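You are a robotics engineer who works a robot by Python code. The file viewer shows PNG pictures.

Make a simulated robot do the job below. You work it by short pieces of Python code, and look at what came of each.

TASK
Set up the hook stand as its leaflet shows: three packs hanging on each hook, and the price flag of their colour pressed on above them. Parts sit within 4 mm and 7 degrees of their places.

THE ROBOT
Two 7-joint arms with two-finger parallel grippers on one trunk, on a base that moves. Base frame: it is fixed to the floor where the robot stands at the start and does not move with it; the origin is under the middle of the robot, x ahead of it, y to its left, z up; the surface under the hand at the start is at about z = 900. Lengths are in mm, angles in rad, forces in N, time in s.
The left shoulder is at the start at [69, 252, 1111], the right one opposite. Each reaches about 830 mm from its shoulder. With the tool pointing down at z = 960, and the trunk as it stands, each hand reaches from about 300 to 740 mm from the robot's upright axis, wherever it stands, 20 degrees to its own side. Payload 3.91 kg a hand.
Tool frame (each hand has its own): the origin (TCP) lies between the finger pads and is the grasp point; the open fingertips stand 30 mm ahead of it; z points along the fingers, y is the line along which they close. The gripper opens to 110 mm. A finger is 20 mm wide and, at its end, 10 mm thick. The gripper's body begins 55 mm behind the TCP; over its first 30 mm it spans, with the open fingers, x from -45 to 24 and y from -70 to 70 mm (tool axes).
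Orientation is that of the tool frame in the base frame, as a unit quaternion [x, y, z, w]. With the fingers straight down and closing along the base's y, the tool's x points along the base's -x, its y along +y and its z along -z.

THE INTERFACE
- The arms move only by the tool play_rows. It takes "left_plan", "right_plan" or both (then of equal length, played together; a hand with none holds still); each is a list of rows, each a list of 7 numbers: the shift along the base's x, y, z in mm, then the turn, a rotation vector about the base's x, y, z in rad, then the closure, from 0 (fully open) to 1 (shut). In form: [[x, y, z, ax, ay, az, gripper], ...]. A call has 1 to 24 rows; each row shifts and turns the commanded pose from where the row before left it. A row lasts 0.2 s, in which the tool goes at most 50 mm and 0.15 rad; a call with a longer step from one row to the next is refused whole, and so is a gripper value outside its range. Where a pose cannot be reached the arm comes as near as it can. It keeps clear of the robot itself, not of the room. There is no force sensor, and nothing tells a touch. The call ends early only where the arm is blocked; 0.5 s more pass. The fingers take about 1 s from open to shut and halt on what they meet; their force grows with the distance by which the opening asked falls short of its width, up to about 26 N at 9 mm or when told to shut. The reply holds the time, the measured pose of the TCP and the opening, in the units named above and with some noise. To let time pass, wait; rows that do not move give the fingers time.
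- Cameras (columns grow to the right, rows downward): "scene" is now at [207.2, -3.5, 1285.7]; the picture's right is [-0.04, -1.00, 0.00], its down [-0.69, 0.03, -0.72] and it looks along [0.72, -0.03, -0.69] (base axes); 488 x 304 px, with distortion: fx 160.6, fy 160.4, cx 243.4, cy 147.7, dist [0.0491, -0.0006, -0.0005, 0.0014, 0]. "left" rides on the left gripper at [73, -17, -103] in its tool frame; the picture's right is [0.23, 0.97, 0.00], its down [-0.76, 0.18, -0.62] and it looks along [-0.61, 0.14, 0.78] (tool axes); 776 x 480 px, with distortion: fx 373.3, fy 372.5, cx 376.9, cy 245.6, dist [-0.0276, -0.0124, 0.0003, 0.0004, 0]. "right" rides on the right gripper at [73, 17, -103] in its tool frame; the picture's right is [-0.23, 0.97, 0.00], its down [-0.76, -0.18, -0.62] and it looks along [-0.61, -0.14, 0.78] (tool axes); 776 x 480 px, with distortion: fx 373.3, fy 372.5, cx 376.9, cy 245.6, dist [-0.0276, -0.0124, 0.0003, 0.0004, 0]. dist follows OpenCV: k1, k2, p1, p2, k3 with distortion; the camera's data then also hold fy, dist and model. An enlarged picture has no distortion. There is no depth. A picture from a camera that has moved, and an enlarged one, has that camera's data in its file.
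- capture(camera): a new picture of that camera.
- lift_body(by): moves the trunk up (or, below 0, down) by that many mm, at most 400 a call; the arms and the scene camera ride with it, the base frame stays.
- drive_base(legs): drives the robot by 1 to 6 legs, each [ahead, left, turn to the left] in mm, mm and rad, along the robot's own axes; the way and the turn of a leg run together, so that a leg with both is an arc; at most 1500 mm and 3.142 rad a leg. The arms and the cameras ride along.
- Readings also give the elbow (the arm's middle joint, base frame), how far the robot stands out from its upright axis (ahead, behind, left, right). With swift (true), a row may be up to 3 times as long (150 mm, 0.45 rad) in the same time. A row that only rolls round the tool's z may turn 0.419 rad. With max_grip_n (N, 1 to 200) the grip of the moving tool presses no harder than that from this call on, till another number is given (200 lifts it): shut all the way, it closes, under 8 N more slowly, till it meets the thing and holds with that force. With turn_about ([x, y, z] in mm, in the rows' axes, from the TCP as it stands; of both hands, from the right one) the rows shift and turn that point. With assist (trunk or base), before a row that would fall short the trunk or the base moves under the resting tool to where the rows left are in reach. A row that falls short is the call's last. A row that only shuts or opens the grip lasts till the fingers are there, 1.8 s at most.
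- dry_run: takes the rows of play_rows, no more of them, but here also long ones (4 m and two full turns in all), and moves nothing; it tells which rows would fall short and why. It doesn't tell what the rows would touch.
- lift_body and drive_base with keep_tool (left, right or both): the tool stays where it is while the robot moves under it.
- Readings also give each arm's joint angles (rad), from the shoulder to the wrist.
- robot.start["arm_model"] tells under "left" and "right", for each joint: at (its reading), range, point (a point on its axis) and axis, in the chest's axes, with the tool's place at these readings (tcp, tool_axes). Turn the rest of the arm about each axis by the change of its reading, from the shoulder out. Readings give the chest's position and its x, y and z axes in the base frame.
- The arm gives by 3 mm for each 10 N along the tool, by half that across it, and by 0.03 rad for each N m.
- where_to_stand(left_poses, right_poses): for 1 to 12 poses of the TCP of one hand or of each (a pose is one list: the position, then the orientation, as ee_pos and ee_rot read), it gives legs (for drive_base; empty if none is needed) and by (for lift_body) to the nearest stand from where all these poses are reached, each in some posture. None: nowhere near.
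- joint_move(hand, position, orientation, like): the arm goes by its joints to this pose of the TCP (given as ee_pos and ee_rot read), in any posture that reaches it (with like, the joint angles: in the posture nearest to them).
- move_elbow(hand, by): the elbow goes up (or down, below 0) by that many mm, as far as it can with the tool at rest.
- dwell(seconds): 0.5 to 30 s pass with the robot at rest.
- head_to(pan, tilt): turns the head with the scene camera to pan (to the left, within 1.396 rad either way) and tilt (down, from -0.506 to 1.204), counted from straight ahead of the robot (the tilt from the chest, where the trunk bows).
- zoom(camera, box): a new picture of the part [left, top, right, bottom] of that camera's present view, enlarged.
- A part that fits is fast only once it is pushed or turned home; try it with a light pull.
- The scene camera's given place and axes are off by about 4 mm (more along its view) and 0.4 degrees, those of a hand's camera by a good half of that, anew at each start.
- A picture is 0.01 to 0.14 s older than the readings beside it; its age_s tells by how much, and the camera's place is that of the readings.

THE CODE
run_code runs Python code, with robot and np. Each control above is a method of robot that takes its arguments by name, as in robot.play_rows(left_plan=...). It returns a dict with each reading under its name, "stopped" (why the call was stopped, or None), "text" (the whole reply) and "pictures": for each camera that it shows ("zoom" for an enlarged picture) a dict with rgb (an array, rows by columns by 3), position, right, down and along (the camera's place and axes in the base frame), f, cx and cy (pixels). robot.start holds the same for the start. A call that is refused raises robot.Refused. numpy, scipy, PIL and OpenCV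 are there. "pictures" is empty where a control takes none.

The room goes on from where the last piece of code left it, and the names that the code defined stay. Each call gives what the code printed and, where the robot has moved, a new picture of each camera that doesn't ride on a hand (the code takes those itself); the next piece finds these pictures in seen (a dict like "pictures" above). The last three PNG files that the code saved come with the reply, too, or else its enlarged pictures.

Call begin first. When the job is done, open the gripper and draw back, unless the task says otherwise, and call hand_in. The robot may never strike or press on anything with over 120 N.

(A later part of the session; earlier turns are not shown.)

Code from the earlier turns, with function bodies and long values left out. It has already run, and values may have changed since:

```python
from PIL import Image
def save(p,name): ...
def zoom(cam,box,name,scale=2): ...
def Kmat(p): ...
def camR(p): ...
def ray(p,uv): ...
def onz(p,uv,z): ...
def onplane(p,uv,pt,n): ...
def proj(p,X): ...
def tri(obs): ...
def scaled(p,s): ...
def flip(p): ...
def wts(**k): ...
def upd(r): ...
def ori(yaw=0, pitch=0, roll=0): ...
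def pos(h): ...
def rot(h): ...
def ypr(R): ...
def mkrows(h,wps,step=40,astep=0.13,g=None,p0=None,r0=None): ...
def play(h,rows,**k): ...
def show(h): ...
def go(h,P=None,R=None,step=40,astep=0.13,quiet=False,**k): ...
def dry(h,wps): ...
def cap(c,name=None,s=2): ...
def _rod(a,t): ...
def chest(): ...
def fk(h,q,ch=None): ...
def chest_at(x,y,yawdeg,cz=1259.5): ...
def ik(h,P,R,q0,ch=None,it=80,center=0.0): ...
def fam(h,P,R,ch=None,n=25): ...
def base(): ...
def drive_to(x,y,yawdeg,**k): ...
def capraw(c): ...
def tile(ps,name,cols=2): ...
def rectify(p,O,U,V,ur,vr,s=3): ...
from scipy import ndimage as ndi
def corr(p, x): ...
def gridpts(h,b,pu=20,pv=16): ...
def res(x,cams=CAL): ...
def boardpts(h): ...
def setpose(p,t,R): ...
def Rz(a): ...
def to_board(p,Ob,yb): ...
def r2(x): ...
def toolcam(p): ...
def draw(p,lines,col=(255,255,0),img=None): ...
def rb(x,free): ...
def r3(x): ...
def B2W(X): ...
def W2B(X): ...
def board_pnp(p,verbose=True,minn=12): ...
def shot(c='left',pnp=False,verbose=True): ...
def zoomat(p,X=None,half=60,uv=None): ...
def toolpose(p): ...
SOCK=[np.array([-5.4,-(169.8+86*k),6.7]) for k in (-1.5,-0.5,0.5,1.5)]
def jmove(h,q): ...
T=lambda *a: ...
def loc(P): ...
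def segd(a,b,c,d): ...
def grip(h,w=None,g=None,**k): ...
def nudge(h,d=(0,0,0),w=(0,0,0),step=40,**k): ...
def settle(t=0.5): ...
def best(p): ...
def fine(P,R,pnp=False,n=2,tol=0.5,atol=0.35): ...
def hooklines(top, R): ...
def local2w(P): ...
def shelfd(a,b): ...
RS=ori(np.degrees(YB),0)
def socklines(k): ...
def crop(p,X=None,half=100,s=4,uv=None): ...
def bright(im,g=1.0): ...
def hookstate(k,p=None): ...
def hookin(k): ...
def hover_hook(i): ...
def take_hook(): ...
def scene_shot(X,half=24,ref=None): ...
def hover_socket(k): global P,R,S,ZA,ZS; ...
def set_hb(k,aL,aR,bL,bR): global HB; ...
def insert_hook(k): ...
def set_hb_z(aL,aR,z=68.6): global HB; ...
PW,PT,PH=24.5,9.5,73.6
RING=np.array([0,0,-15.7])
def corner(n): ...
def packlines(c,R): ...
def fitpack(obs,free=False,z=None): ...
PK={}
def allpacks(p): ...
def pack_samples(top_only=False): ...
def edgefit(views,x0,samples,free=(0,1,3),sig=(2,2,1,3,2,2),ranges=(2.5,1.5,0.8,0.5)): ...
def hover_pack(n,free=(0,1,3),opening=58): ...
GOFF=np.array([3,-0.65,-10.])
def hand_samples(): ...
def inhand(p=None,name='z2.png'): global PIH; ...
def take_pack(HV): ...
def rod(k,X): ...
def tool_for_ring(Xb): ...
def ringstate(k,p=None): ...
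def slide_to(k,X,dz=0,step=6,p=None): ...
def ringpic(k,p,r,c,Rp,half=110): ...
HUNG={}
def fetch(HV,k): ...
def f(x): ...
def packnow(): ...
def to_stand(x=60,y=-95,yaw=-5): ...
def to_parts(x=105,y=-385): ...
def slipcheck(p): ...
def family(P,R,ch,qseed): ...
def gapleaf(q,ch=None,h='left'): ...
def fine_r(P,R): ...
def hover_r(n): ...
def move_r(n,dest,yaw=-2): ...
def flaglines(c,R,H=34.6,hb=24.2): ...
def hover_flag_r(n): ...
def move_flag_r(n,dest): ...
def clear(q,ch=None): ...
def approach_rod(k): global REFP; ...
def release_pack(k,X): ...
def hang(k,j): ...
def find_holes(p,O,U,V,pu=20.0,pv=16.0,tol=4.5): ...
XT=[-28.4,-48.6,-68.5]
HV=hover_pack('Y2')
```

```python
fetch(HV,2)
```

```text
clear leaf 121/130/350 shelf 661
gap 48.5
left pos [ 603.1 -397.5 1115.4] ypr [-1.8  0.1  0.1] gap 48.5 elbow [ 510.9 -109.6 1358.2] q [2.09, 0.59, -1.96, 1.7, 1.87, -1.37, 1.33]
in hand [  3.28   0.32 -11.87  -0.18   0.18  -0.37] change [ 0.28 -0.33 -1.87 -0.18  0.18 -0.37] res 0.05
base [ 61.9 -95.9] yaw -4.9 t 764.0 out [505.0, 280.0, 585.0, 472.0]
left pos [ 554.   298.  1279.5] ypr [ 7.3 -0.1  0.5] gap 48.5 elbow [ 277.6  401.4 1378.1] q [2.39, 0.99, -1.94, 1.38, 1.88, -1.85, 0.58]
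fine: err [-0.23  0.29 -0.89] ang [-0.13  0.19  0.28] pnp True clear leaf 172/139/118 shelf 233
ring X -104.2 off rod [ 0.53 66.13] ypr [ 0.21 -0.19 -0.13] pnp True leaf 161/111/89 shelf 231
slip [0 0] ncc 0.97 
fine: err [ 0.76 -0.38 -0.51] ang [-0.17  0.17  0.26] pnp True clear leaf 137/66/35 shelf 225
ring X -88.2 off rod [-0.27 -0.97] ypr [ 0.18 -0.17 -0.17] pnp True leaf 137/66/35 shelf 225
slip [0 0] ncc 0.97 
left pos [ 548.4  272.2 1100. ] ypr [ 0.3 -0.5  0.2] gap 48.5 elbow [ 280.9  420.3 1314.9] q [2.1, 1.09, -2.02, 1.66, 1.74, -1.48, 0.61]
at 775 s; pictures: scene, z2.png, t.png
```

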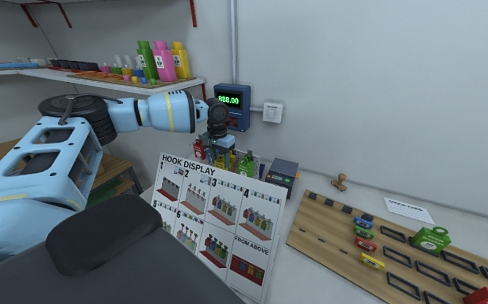

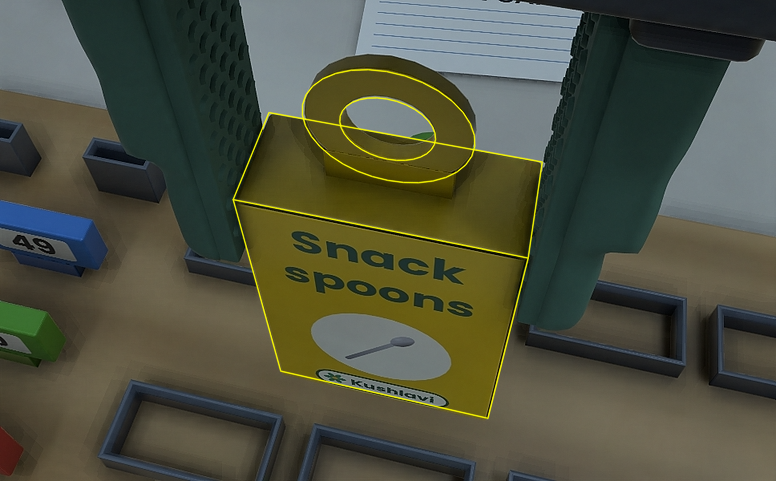

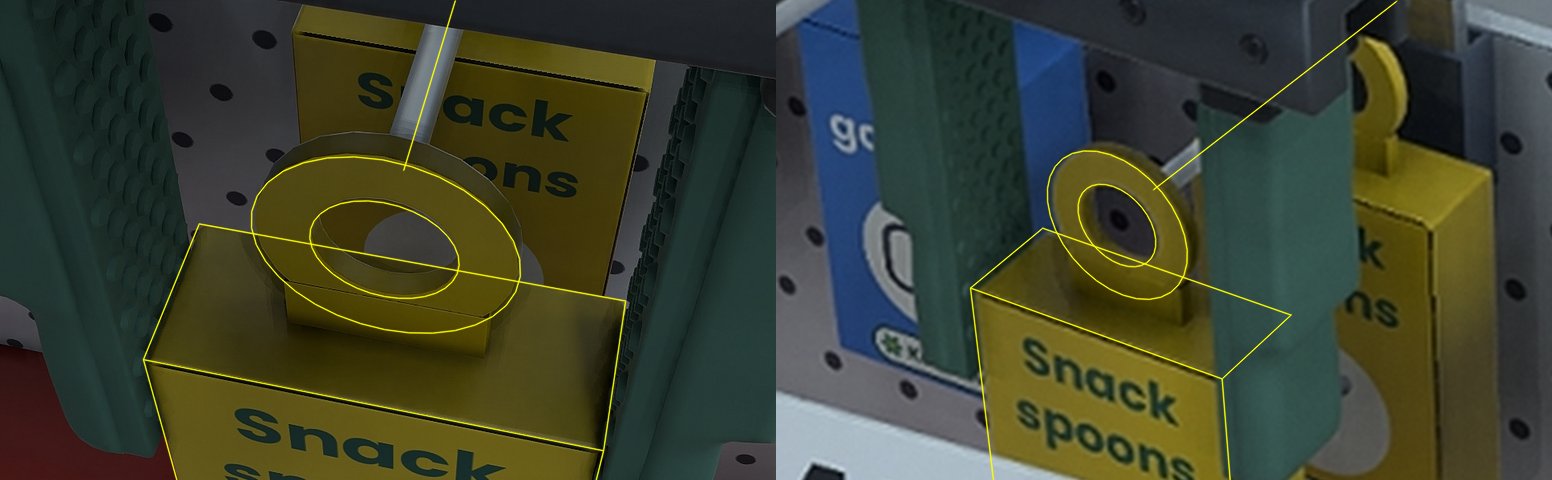

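```python
hang(2,1); to_parts(105,-420); go('left',[580,-420,1180],ori(0,0),quiet=True); HV=hover_pack('B2')
```

```text
ring X -75.3 off rod [-0.02  0.32] ypr [ 0.14 -0.18 -0.16] pnp True leaf 131/68/45 shelf 223
slip [0 0] ncc 0.97 
ring X -52.3 off rod [ 0.68 -0.28] ypr [ 0.14 -0.16 -0.16] pnp True leaf 124/72/62 shelf 220
ring X -48.5 off rod [-0.27 -3.96] ypr [ 0.19 -0.15 -0.1 ] pnp True leaf 121/70/63 shelf 220
hangs: ring [-49.1   -0.43  10.36] body centre X -49.3 ypr [-0.02 -0.2   0.31] res 0.06
base [ 101.9 -424.6] yaw -19.8 t 789.5 out [507.0, 280.0, 584.0, 472.0]
left pos [ 685.7 -169.9 1281.2] ypr [-7.9 -0.1 -0. ] gap 58.6 elbow [ 443.2    0.2 1377.2] q [2.36, 0.98, -1.92, 1.36, 1.88, -1.85, 0.57]
fine: err [-0.43 -0.92 -0.95] ang [0.05 0.36 0.35] pnp None clear leaf 217/250/497 shelf 812
B2 fit [ 562.09 -566.16  984.26    5.36   -0.01    0.01] change [ 0.66 -0.78  0.    0.36  0.    0.  ] res 0.04
left pos [ 557.6 -567.3 1043.4] ypr [ 5.4 -0.3  0.1] gap 58.6 elbow [ 513.6 -275.9 1319.5] q [1.92, 0.16, -1.97, 1.41, 1.86, -1.26, 1.6]
at 797 s; pictures: scene, h.png, z1.png
```

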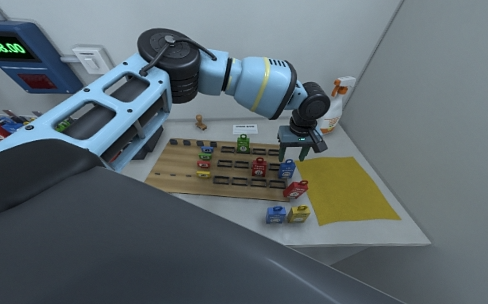

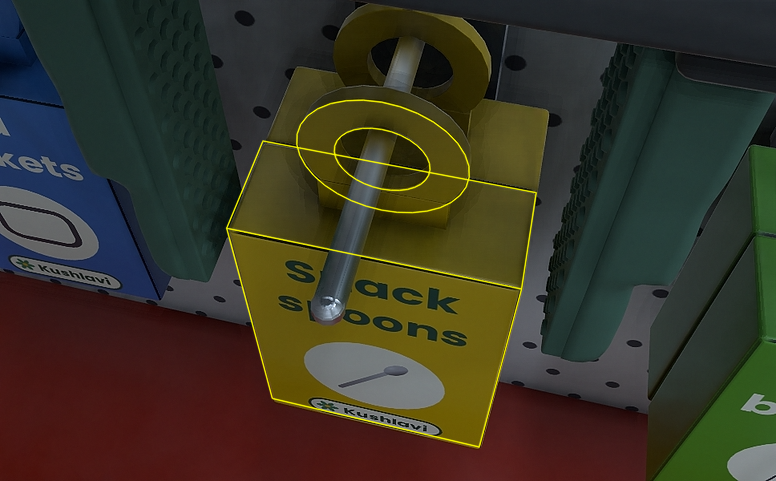

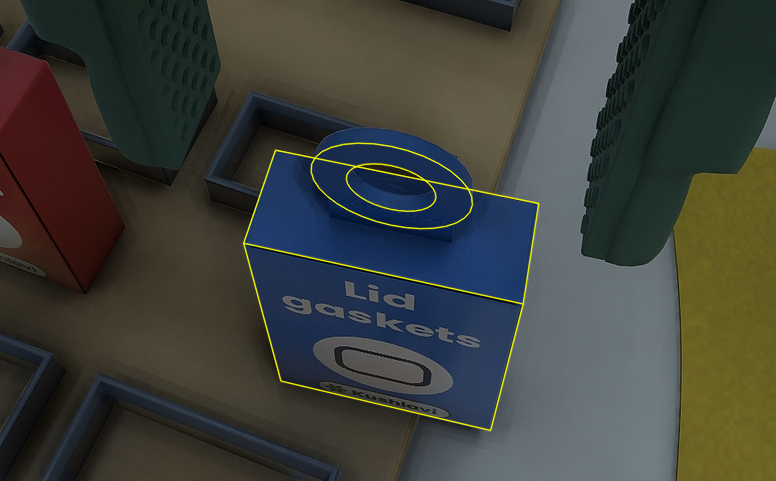

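```python
fetch(HV,1)
```

```text
clear leaf 213/244/499 shelf 818
gap 48.6
left pos [ 560.  -566.6 1115.5] ypr [ 5.4  0.1 -0.2] gap 48.3 elbow [ 499.8 -267.9 1355. ] q [2.03, 0.18, -1.91, 1.41, 1.94, -1.36, 1.57]
in hand [  2.78   0.26 -11.84   0.36  -0.03   0.28] change [-0.22 -0.39 -1.84  0.36 -0.03  0.28] res 0.05
base [ 66.  -92.1] yaw -5.3 t 811.7 out [506.0, 280.0, 583.0, 472.0]
left pos [ 559.4  295.3 1282.2] ypr [ 6.9 -0.2  0.1] gap 48.3 elbow [ 283.6  400.3 1377. ] q [2.34, 0.98, -1.9, 1.37, 1.87, -1.86, 0.58]
fine: err [ 0.36  0.54 -0.29] ang [ 0.13 -0.07  0.24] pnp True clear leaf 174/130/125 shelf 172
ring X -104.5 off rod [ 0.13 67.04] ypr [0.16 0.12 0.1 ] pnp True leaf 171/103/93 shelf 173
slip [0 0] ncc 0.99 
fine: err [0.3  0.04 1.09] ang [ 0.11 -0.12  0.25] pnp True clear leaf 152/59/40 shelf 168
ring X -88.7 off rod [0.1  0.62] ypr [0.17 0.12 0.11] pnp True leaf 152/59/40 shelf 168
slip [0 0] ncc 0.99 
left pos [ 548.3  357.6 1100.1] ypr [-0.3  0.1  0. ] gap 48.3 elbow [ 250.8  442.7 1303.3] q [2.08, 1.21, -2.0, 1.54, 1.71, -1.51, 0.38]
at 825 s; pictures: scene, z2.png, t.png
```

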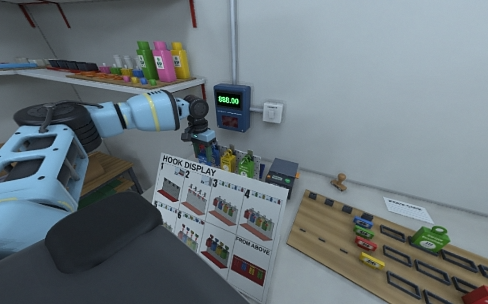

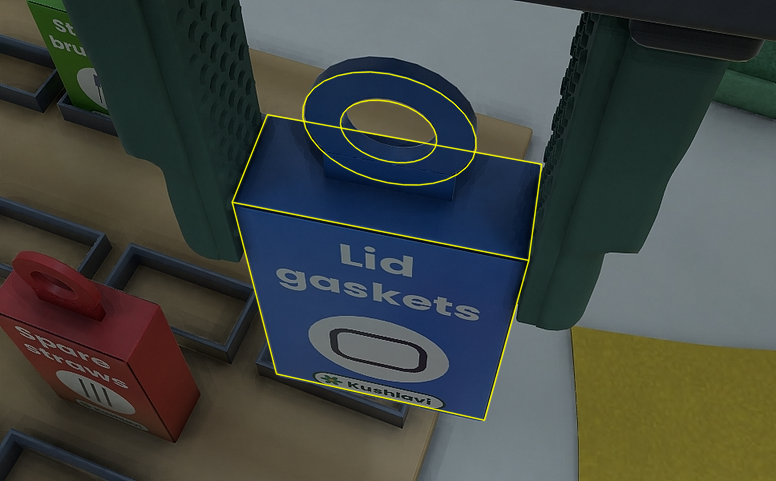

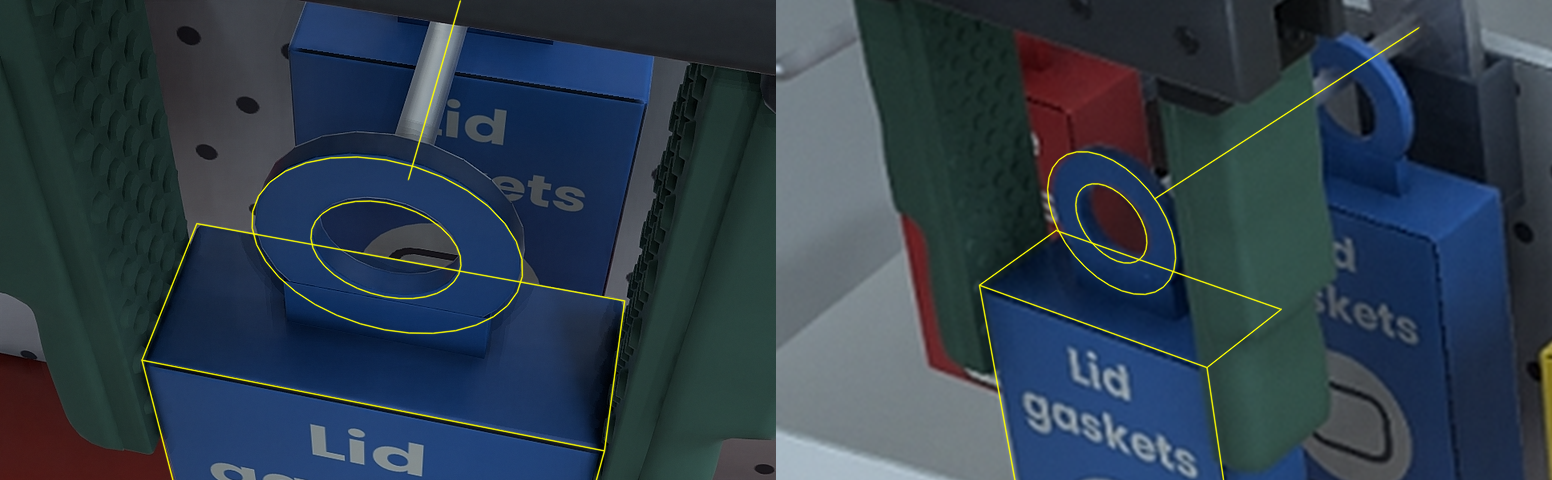

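```python
XT[1]=-49.0; hang(1,1); XT[1]=-48.4
to_parts(105,-410); go('left',[580,-400,1180],ori(0,0),quiet=True); HV=hover_pack('R1')
```

```text
ring X -75.0 off rod [ 0.11 -0.16] ypr [0.16 0.1  0.13] pnp True leaf 143/59/49 shelf 166
slip [0 0] ncc 0.99 
ring X -52.0 off rod [-0.22 -0.37] ypr [0.18 0.1  0.12] pnp True leaf 128/63/68 shelf 165
ring X -49.1 off rod [ 0.33 -3.96] ypr [0.17 0.09 0.14] pnp True leaf 125/62/70 shelf 165
hangs: ring [-49.75  -0.09  10.36] body centre X -49.9 ypr [ 0.22 -0.18  0.15] res 0.05
base [ 106.3 -417.2] yaw -20.1 t 840.7 out [509.0, 280.0, 583.0, 472.0]
left pos [ 685.5 -161.1 1279.6] ypr [-7.6 -0.1 -0.1] gap 58.1 elbow [ 445.5   10.3 1379.6] q [2.33, 0.98, -1.89, 1.35, 1.87, -1.85, 0.57]
fine: err [-0.02  0.39  0.02] ang [-0.22  0.08  0.02] pnp None clear leaf 161/174/396 shelf 710
R1 fit [ 565.47 -464.09  984.2    -1.7     0.      0.  ] change [0.76 0.57 0.   0.3  0.   0.  ] res 0.06
left pos [ 561.6 -464.  1044.4] ypr [-1.9  0.  -0.2] gap 58.1 elbow [ 519.9 -172.3 1322.3] q [1.94, 0.44, -1.98, 1.7, 1.76, -1.25, 1.49]
at 848 s; pictures: scene, h.png, z1.png
```

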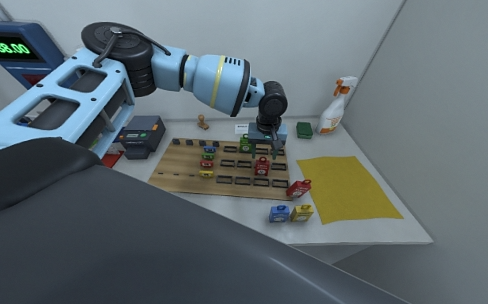

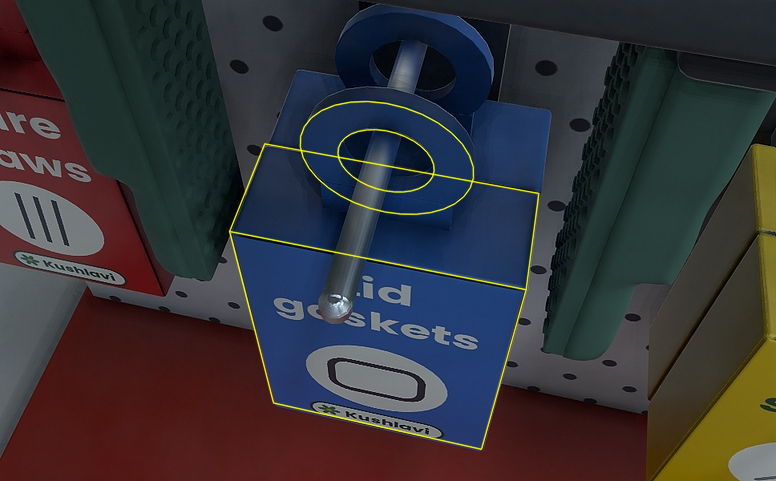

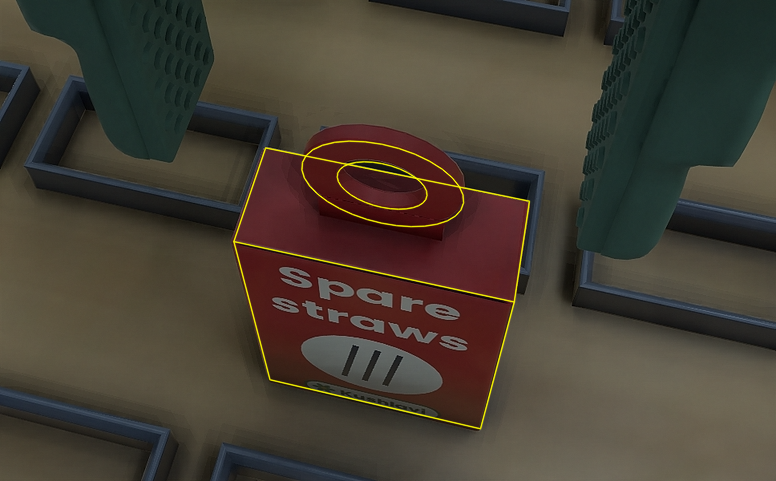

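```python
fetch(HV,0)
```

```text
clear leaf 154/166/400 shelf 719
gap 48.6
left pos [ 562.3 -462.4 1113.7] ypr [-1.9 -0.   0.2] gap 48.5 elbow [ 513.4 -163.7 1360.7] q [2.04, 0.46, -1.91, 1.69, 1.87, -1.37, 1.47]
in hand [  3.88   0.4  -10.29  -0.12  -0.06  -0.38] change [ 0.88 -0.25 -0.29 -0.12 -0.06 -0.38] res 0.06
base [ 55.3 -93. ] yaw -4.8 t 862.2 out [510.0, 280.0, 581.0, 472.0]
left pos [ 551.   299.8 1281.1] ypr [ 7.6  0.1 -0.2] gap 48.5 elbow [ 276.4  404.7 1373.2] q [2.32, 0.98, -1.87, 1.36, 1.86, -1.86, 0.59]
fine: err [ 0.31 -0.72 -0.35] ang [0.   0.03 0.12] pnp True clear leaf 182/131/127 shelf 142
ring X -104.2 off rod [-0.87 53.19] ypr [ 0.03 -0.05 -0.02] pnp True leaf 176/95/81 shelf 96
slip [0 0] ncc 0.98 
fine: err [-0.67  0.55 -0.59] ang [-0.05  0.07 -0.49] pnp False clear leaf 159/61/46 shelf 95
ring X -89.7 off rod [ 0.56 -1.09] ypr [-0.58 -0.07 -0.05] pnp False leaf 159/61/46 shelf 95
slip [0 0] ncc 0.98 
left pos [ 546.7  444.4 1097.1] ypr [-0.5 -0.   0.3] gap 48.5 elbow [ 237.4  450.6 1292.5] q [2.03, 1.22, -1.96, 1.29, 1.69, -1.53, 0.12]
at 875 s; pictures: scene, z2.png, t.png
```

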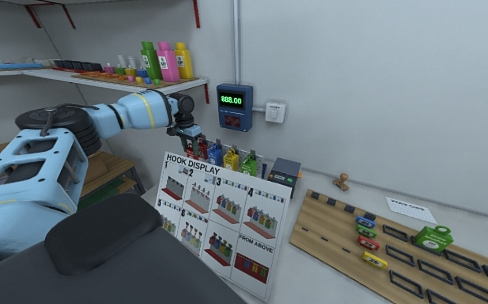

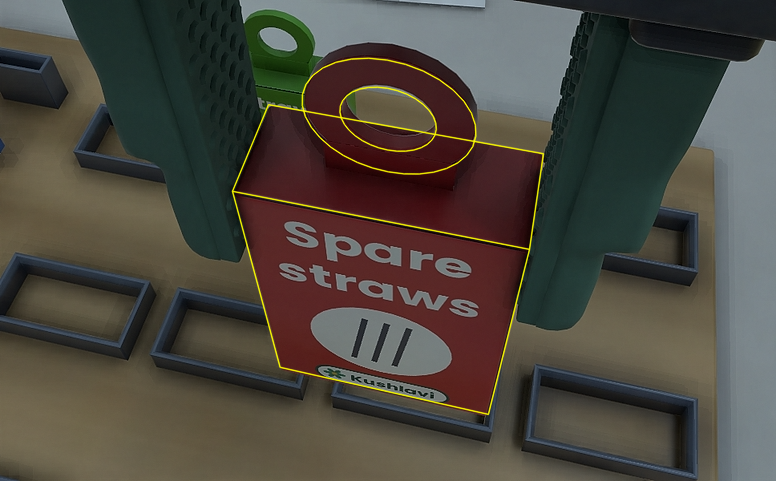

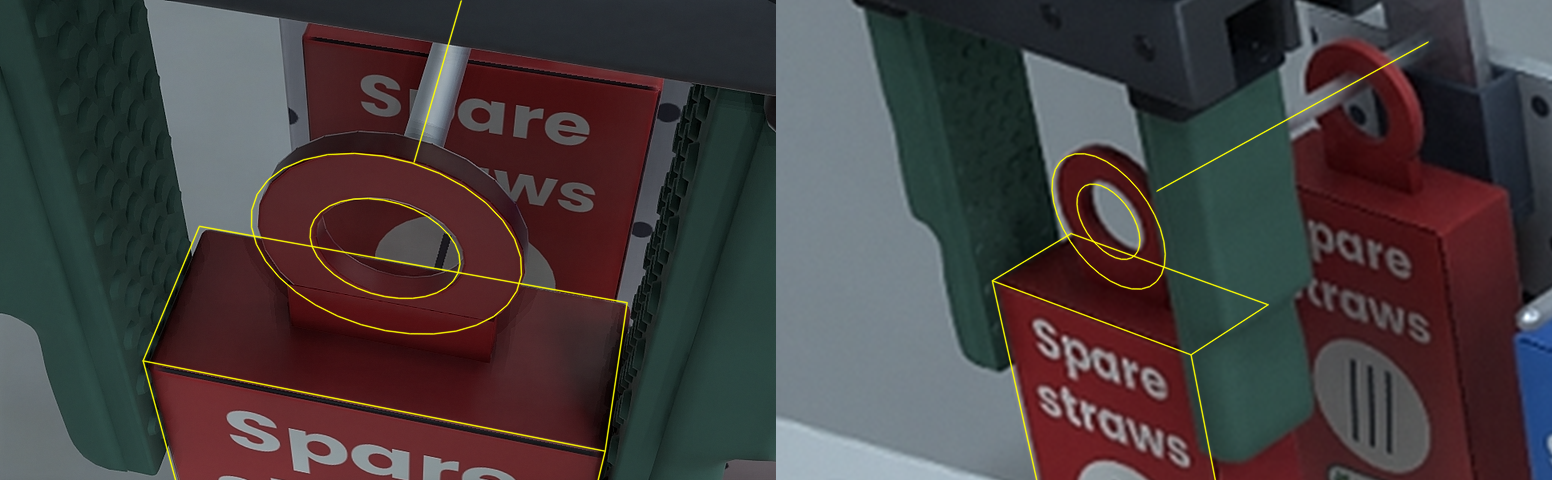

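```python
hang(0,1); to_parts(115,-410); HV=hover_pack('G3')
```

```text
ring X -74.6 off rod [ 1.23 -0.04] ypr [-0.47 -0.12 -0.  ] pnp False leaf 147/60/58 shelf 95
slip [0 0] ncc 0.98 
ring X -51.3 off rod [-1.51  0.66] ypr [-0.43  0.37  0.24] pnp True leaf 129/62/76 shelf 100
ring X -48.8 off rod [ 0.39 -3.76] ypr [-0.44  0.39  0.2 ] pnp True leaf 128/62/77 shelf 99
hangs: ring [-49.63  -0.47  10.19] body centre X -50.1 ypr [-0.8  -0.54  0.51] res 0.05
base [ 115.2 -404.5] yaw -20.3 t 889.6 out [508.0, 280.0, 584.0, 472.0]
left pos [ 693.8 -159.5 1278.8] ypr [-8.4  0.1  0. ] gap 58.6 elbow [ 456.1   13.1 1371. ] q [2.33, 0.99, -1.87, 1.38, 1.86, -1.86, 0.59]
fine: err [-0.89  0.13 -1.53] ang [-0.01  0.24  0.28] pnp None clear leaf 127/138/378 shelf 674
G3 fit [ 685.87 -399.5   984.02   -1.75    0.     -0.  ] change [ 1.59 -0.88  0.   -1.28  0.    0.  ] res 0.06
left pos [ 680.3 -398.5 1042.6] ypr [-0.2 -0.2 -0. ] gap 58.6 elbow [ 533.5 -136.9 1301.9] q [1.88, 0.54, -1.94, 1.4, 1.78, -1.33, 1.16]
at 896 s; pictures: scene, h.png, z1.png
```

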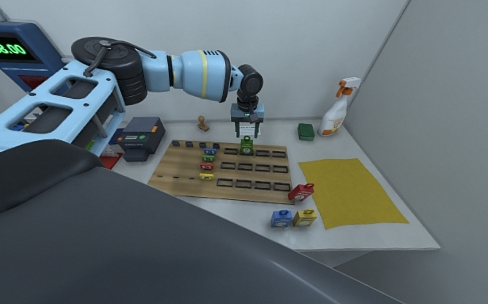

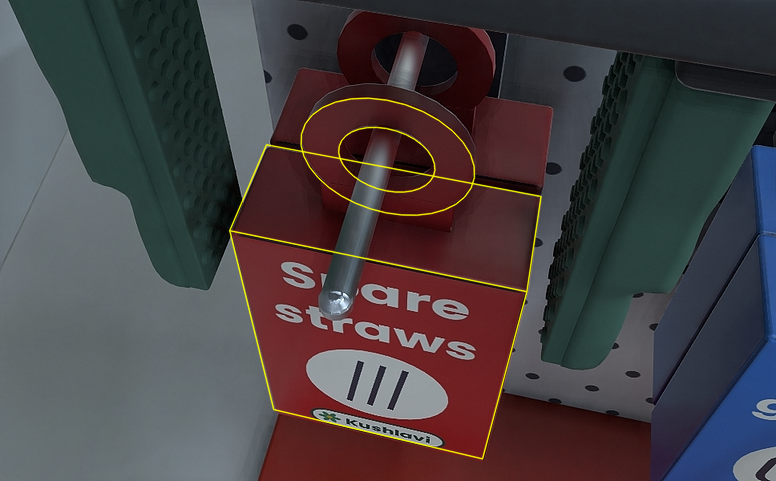

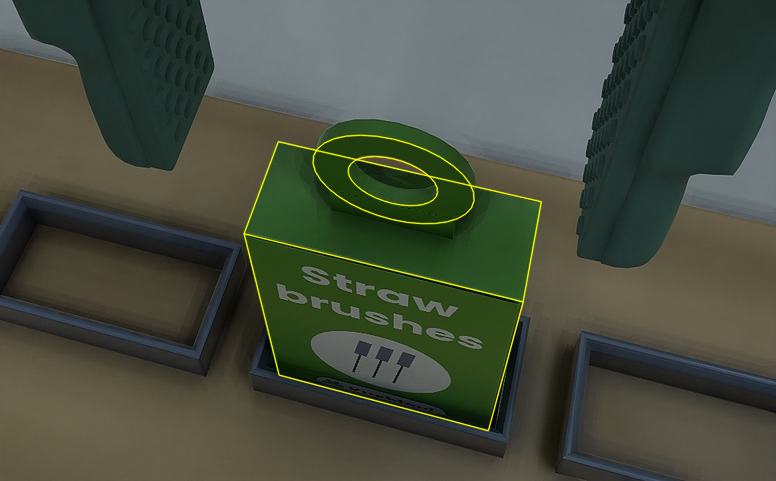

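```python
fetch(HV,3)
```

```text
clear leaf 120/130/388 shelf 682
gap 48.3
left pos [ 682.7 -400.7 1114.4] ypr [-2.1  0.3  0. ] gap 48.5 elbow [ 527.  -137.3 1330.6] q [1.98, 0.54, -1.89, 1.39, 1.83, -1.45, 1.11]
in hand [  3.62   0.34 -10.74   0.05  -0.32  -0.19] change [ 0.62 -0.31 -0.74  0.05 -0.32 -0.19] res 0.04
base [ 55.8 -98.7] yaw -4.5 t 910.9 out [509.0, 280.0, 583.0, 472.0]
left pos [ 551.6  295.5 1279.8] ypr [ 7.5 -0.  -0.1] gap 48.5 elbow [ 275.4  399.4 1369. ] q [2.3, 0.99, -1.83, 1.36, 1.84, -1.88, 0.59]
fine: err [-0.12 -0.07  0.24] ang [ 0.5   0.04 -0.  ] pnp True clear leaf 157/143/112 shelf 268
ring X -104.7 off rod [-1.53 67.72] ypr [-0.12  0.02  0.46] pnp True leaf 144/113/80 shelf 266
slip [0 0] ncc 0.99 
fine: err [-0.14  1.42  0.  ] ang [-0.2   0.1  -0.11] pnp False clear leaf 117/66/27 shelf 258
ring X -89.1 off rod [ 1.47 -0.5 ] ypr [-0.19 -0.1  -0.2 ] pnp False leaf 117/66/27 shelf 258
slip [0 0] ncc 0.99 
left pos [ 546.5  186.9 1098.8] ypr [-0.2  0.2  0. ] gap 48.5 elbow [ 312.9  386.  1313.9] q [2.0, 0.94, -1.9, 1.71, 1.73, -1.47, 0.8]
at 921 s; pictures: scene, z2.png, t.png
```

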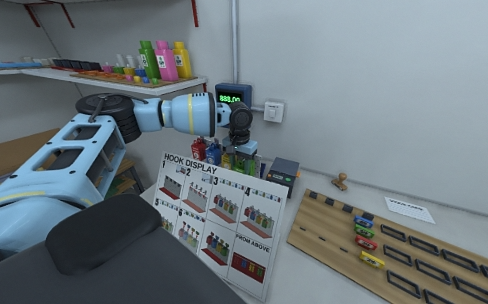

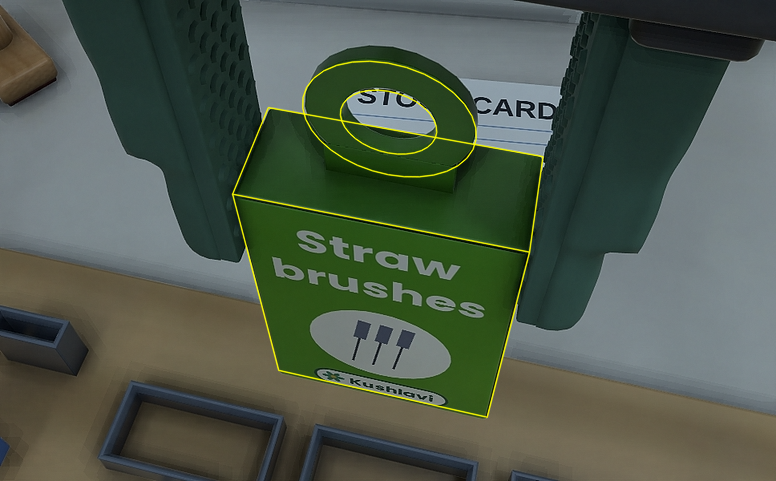

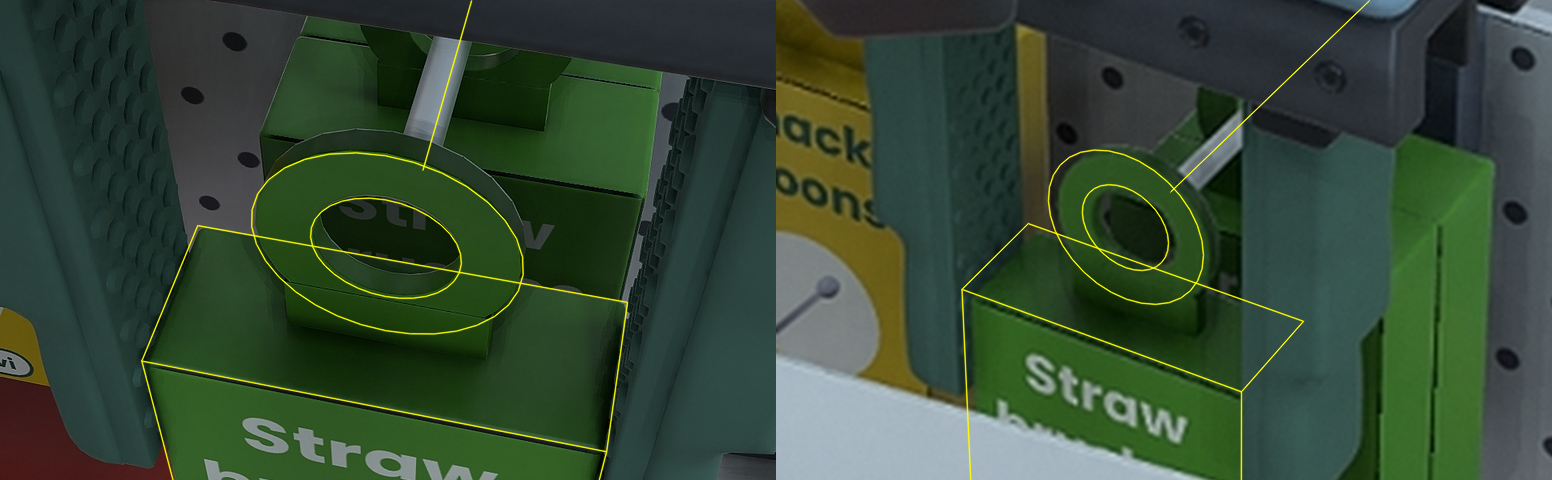

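```python
XT[2]=-68.2; hang(3,2); to_parts(85,-420); go('left',[520,-420,1180],ori(0,0),quiet=True)
for n in ('Y3','B3'): PK[n][2]=975.3
HV=hover_pack('Y3')
```

```text
ring X -75.1 off rod [-1.37 -0.27] ypr [-0.16 -0.16 -0.2 ] pnp False leaf 113/68/36 shelf 257
slip [0 0] ncc 0.99 
ring X -72.2 off rod [0.92 0.07] ypr [-0.16 -0.14 -0.2 ] pnp False leaf 112/68/38 shelf 256
ring X -68.2 off rod [-0.72 -4.39] ypr [-0.15 -0.15 -0.23] pnp False leaf 109/65/38 shelf 256
hangs: ring [-70.03  -0.81  11.38] body centre X -68.9 ypr [ 0.12  1.18 -0.17] res 0.10
base [  86.2 -423.1] yaw -19.8 t 936.3 out [507.0, 280.0, 584.0, 472.0]
left pos [ 664.3 -171.7 1278.1] ypr [-8.7 -0.1  0.3] gap 58.3 elbow [ 433.6    2.1 1367.6] q [2.3, 0.99, -1.82, 1.38, 1.83, -1.89, 0.59]
fine: err [-0.58  0.25 -0.65] ang [-0.11  0.07 -0.28] pnp None clear leaf 238/273/495 shelf 839
Y3 fit [ 403.   -579.84  975.3     5.41    0.02   -0.01] change [-0.18 -0.74  0.    0.07  0.    0.  ] res 0.06
left pos [ 399.3 -580.4 1034.6] ypr [ 5. -0.  0.] gap 58.3 elbow [ 481.4 -302.  1326. ] q [1.94, 0.08, -1.92, 1.77, 1.75, -1.21, 2.05]
at 944 s; pictures: scene, h.png, z1.png
```

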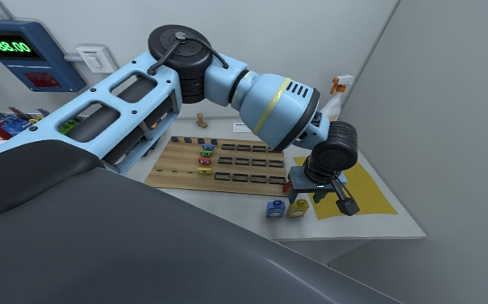

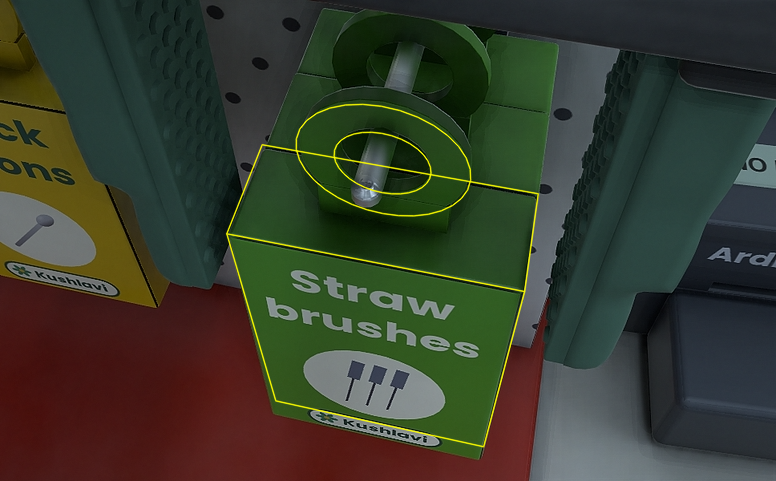

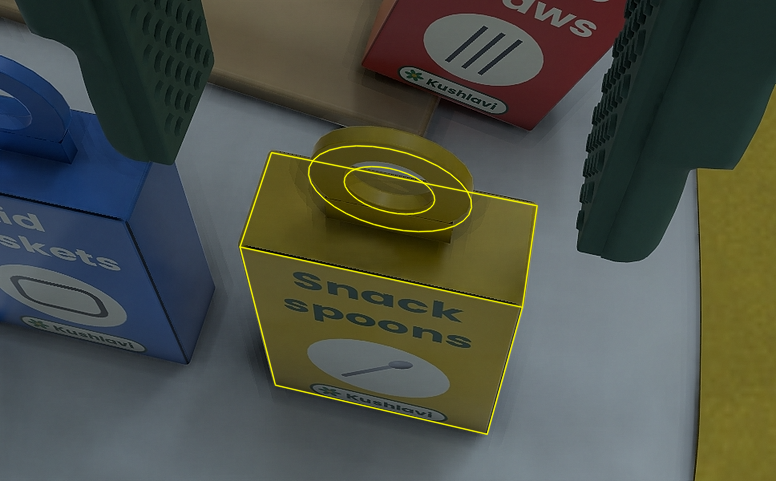

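```python
fetch(HV,2)
```

```text
clear leaf 237/272/496 shelf 851
gap 48.4
left pos [ 400.3 -580.8 1104.8] ypr [5.4 0.  0.1] gap 48.0 elbow [ 474.4 -290.7 1361.8] q [2.04, 0.1, -1.81, 1.75, 1.88, -1.32, 2.01]
in hand [  3.37   0.29 -10.77  -0.08  -0.44   0.07] change [ 0.37 -0.36 -0.77 -0.08 -0.44  0.07] res 0.06
base [ 63.9 -91.7] yaw -5.0 t 958.7 out [506.0, 280.0, 585.0, 472.0]
left pos [ 557.4  299.9 1280.2] ypr [7.2 0.1 0.2] gap 48.0 elbow [ 288.8  407.5 1362.3] q [2.29, 1.0, -1.78, 1.38, 1.82, -1.9, 0.61]
fine: err [ 0.7  -0.52  0.25] ang [-0.01  0.14 -0.25] pnp True clear leaf 151/130/118 shelf 228
ring X -102.8 off rod [ 0.1  68.99] ypr [-0.38 -0.15 -0.04] pnp True leaf 146/104/91 shelf 227
slip [0 0] ncc 0.99 
fine: err [-0.55  0.4  -0.85] ang [-0.05  0.14 -0.35] pnp False clear leaf 125/56/30 shelf 222
ring X -89.5 off rod [ 0.47 -1.39] ypr [-0.43 -0.14 -0.06] pnp False leaf 125/56/30 shelf 222
slip [0 0] ncc 0.99 
left pos [ 546.4  271.5 1098.2] ypr [-0.3  0.3 -0.1] gap 48.0 elbow [ 279.7  433.5 1299.2] q [2.03, 1.12, -1.89, 1.7, 1.7, -1.52, 0.63]
at 968 s; pictures: scene, z2.png, t.png
```

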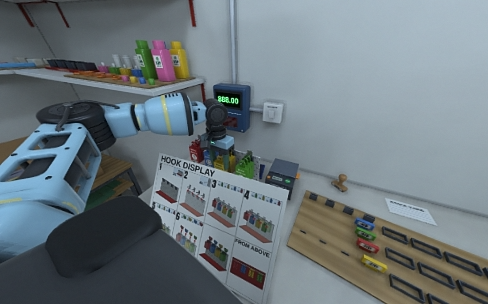

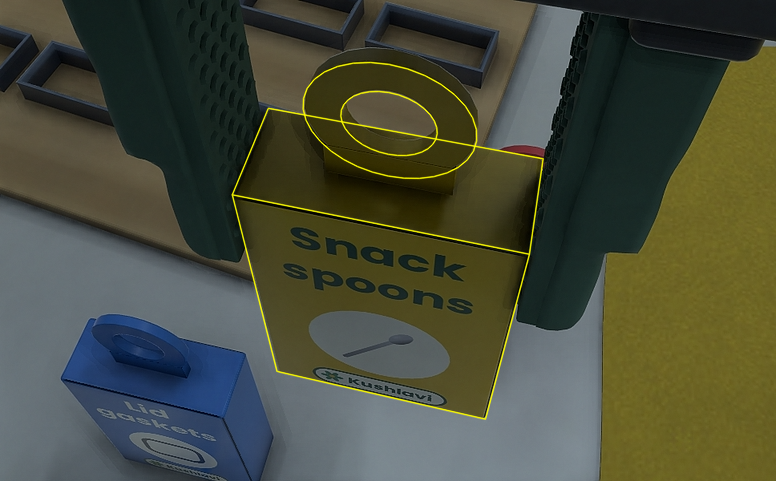

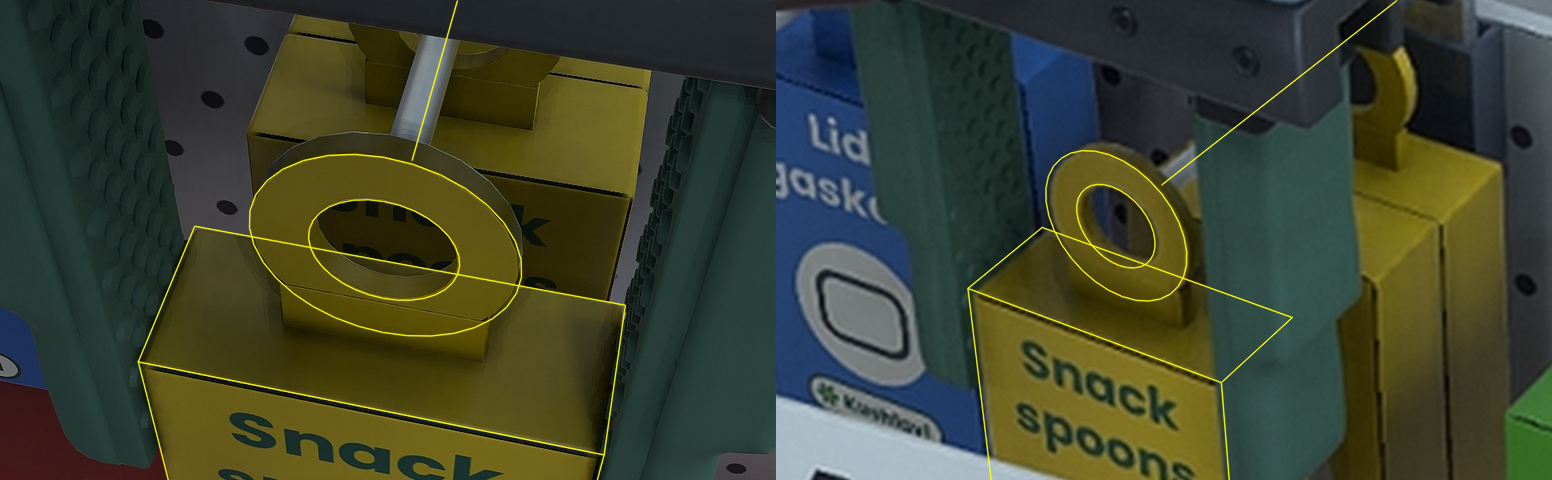

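```python
hang(2,2); to_parts(85,-420); go('left',[520,-420,1180],ori(0,0),quiet=True); HV=hover_pack('B3')
```

```text
ring X -75.3 off rod [0.22 0.4 ] ypr [-0.42 -0.14 -0.06] pnp False leaf 118/58/41 shelf 219
slip [0 0] ncc 0.99 
ring X -70.8 off rod [ 0.08 -0.56] ypr [-0.38 -0.15 -0.06] pnp False leaf 116/59/44 shelf 218
ring X -68.7 off rod [ 0.35 -4.14] ypr [-0.39 -0.15 -0.06] pnp False leaf 114/56/43 shelf 218
hangs: ring [-71.18   0.66  11.45] body centre X -70.0 ypr [1.49 1.32 0.44] res 0.09
base [  79.9 -423.4] yaw -20.2 t 983.0 out [511.0, 280.0, 583.0, 472.0]
left pos [ 664.3 -171.7 1279.4] ypr [-8.  -0.3 -0.1] gap 58.1 elbow [ 431.1   -0.5 1361.8] q [2.31, 0.99, -1.79, 1.36, 1.83, -1.9, 0.59]
fine: err [ 0.07 -0.4  -0.  ] ang [-0.28 -0.18  0.12] pnp None clear leaf 207/226/426 shelf 779
B3 fit [ 396.82 -511.03  975.3     5.46    0.03   -0.  ] change [ 0.35 -0.71  0.    1.85  0.    0.  ] res 0.05
left pos [ 393.7 -511.4 1034.8] ypr [ 3.8  0.2 -0.2] gap 58.1 elbow [ 497.2 -244.3 1334.5] q [2.0, 0.26, -1.93, 2.03, 1.69, -1.2, 2.11]
at 990 s; pictures: scene, h.png, z1.png
```

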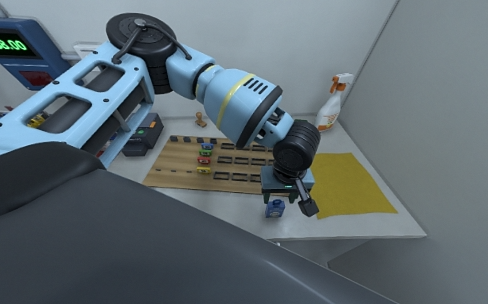

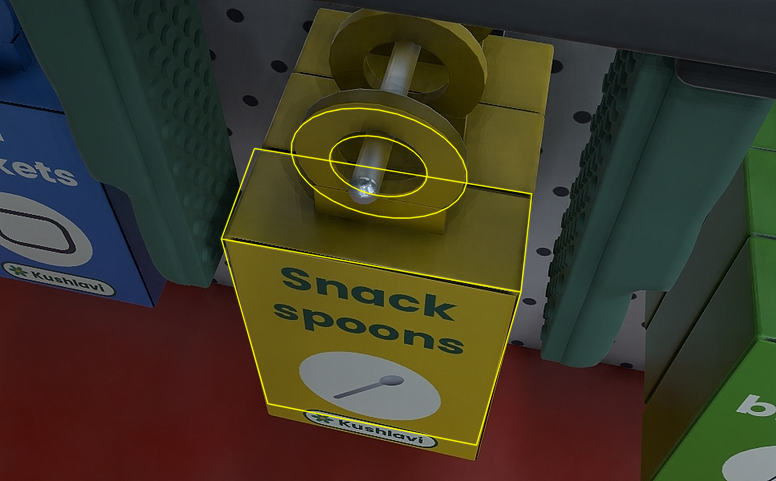

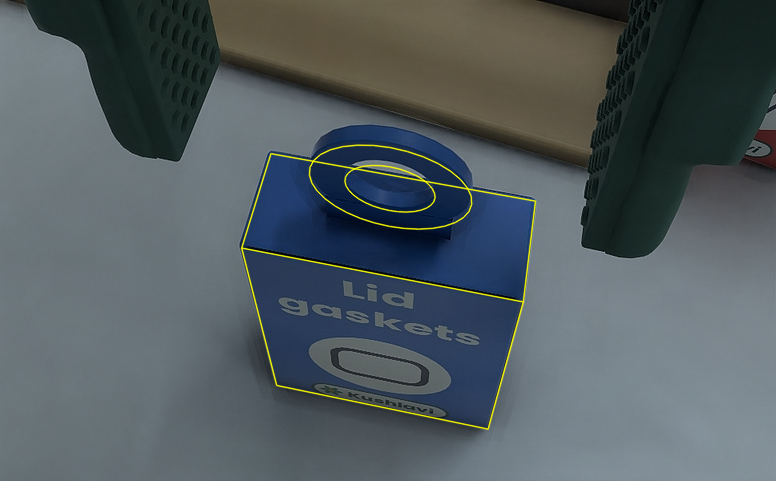

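```python
fetch(HV,1)
```

```text
clear leaf 202/220/425 shelf 790
gap 48.9
left pos [ 392.6 -512.5 1105.8] ypr [5.5 0.  0.2] gap 48.9 elbow [ 486.  -227.5 1366.7] q [2.11, 0.29, -1.82, 2.02, 1.86, -1.31, 2.09]
in hand [ 3.92  0.34 -9.06 -0.41 -0.42 -0.39] change [ 0.92 -0.31  0.94 -0.41 -0.42 -0.39] res 0.10
base [ 64.5 -88.2] yaw -4.6 t 1005.2 out [507.0, 280.0, 585.0, 472.0]
left pos [ 551.6  300.6 1279.6] ypr [ 7.6 -0.1 -0.1] gap 48.9 elbow [ 281.   408.4 1357.7] q [2.29, 1.01, -1.75, 1.4, 1.82, -1.92, 0.62]
fine: err [-0.22  0.09  0.07] ang [-0.13 -0.17 -0.28] pnp True clear leaf 164/124/123 shelf 174
ring X -103.3 off rod [-0.29 70.29] ypr [-0.36  0.15 -0.18] pnp True leaf 162/97/91 shelf 174
slip [0 0] ncc 0.99 
fine: err [-0.02 -0.79 -0.27] ang [-0.08 -0.11 -0.31] pnp False clear leaf 143/49/35 shelf 170
ring X -89.0 off rod [-0.74 -0.76] ypr [-0.39  0.11 -0.07] pnp False leaf 143/49/35 shelf 170
slip [0 0] ncc 0.99 
left pos [ 546.9  356.4 1096.1] ypr [0.  0.6 0.3] gap 48.9 elbow [ 249.5  450.2 1286.3] q [2.01, 1.23, -1.84, 1.56, 1.66, -1.56, 0.4]
at 1017 s; pictures: scene, z2.png, t.png
```

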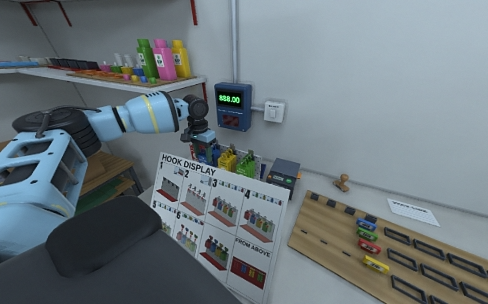

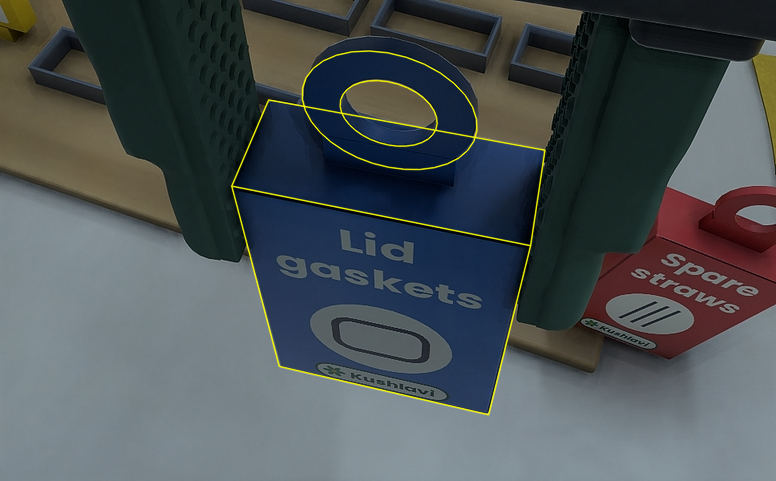

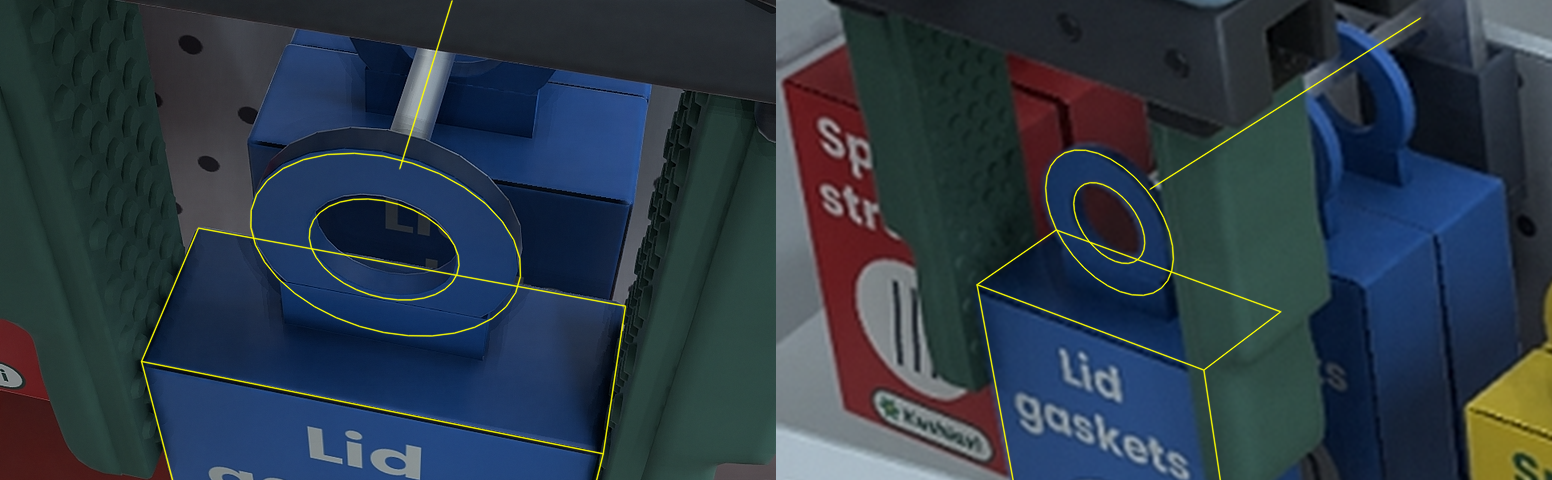

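```python
XT[2]=-69.0; hang(1,2); to_parts(100,-425); go('left',[540,-450,1180],ori(0,0),quiet=True)
x=PK['R3']; Rg=ori(*x[3:]); G=x[:3]+Rg.apply(GOFF); dry('left',[(G-Rg.apply([0,0,130]),Rg),(G,Rg)])
HV=hover_pack('R3',free=(0,1,2,3,4,5))
```

```text
ring X -75.0 off rod [0.69 0.04] ypr [-0.36  0.2  -0.07] pnp False leaf 133/50/47 shelf 167
slip [0 0] ncc 0.99 
ring X -72.7 off rod [1.02 0.78] ypr [-0.41  0.18 -0.09] pnp False leaf 131/51/49 shelf 167
ring X -69.0 off rod [-1.01 -3.42] ypr [-0.35  0.15 -0.12] pnp False leaf 130/49/48 shelf 168
hangs: ring [-70.94  -0.33  11.46] body centre X -70.2 ypr [2.64 0.82 0.71] res 0.09
base [  98.1 -434.7] yaw -19.9 t 1032.7 out [512.0, 280.0, 582.0, 472.0]
left pos [ 682.  -176.6 1280.1] ypr [-8.7 -0.4 -0.3] gap 58.8 elbow [ 448.1  -11.7 1360. ] q [2.26, 1.0, -1.73, 1.35, 1.8, -1.93, 0.57]
every row is in reach
fine: err [-0.13 -0.45 -0.24] ang [0.1  0.51 0.03] pnp None clear leaf 261/322/553 shelf 908
R3 fit [ 482.06 -597.26  982.68    3.22    2.62   16.74] change [ 0.66 -2.98  0.21 -1.63  0.82 -0.2 ] res 0.07
left pos [ 478.1 -612.5 1040.2] ypr [ 4.7  1.3 17.2] gap 58.8 elbow [ 472.6 -368.7 1296.5] q [1.87, -0.11, -1.9, 1.25, 1.85, -1.6, 1.73]
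at 1041 s; pictures: scene, h.png, z1.png
```

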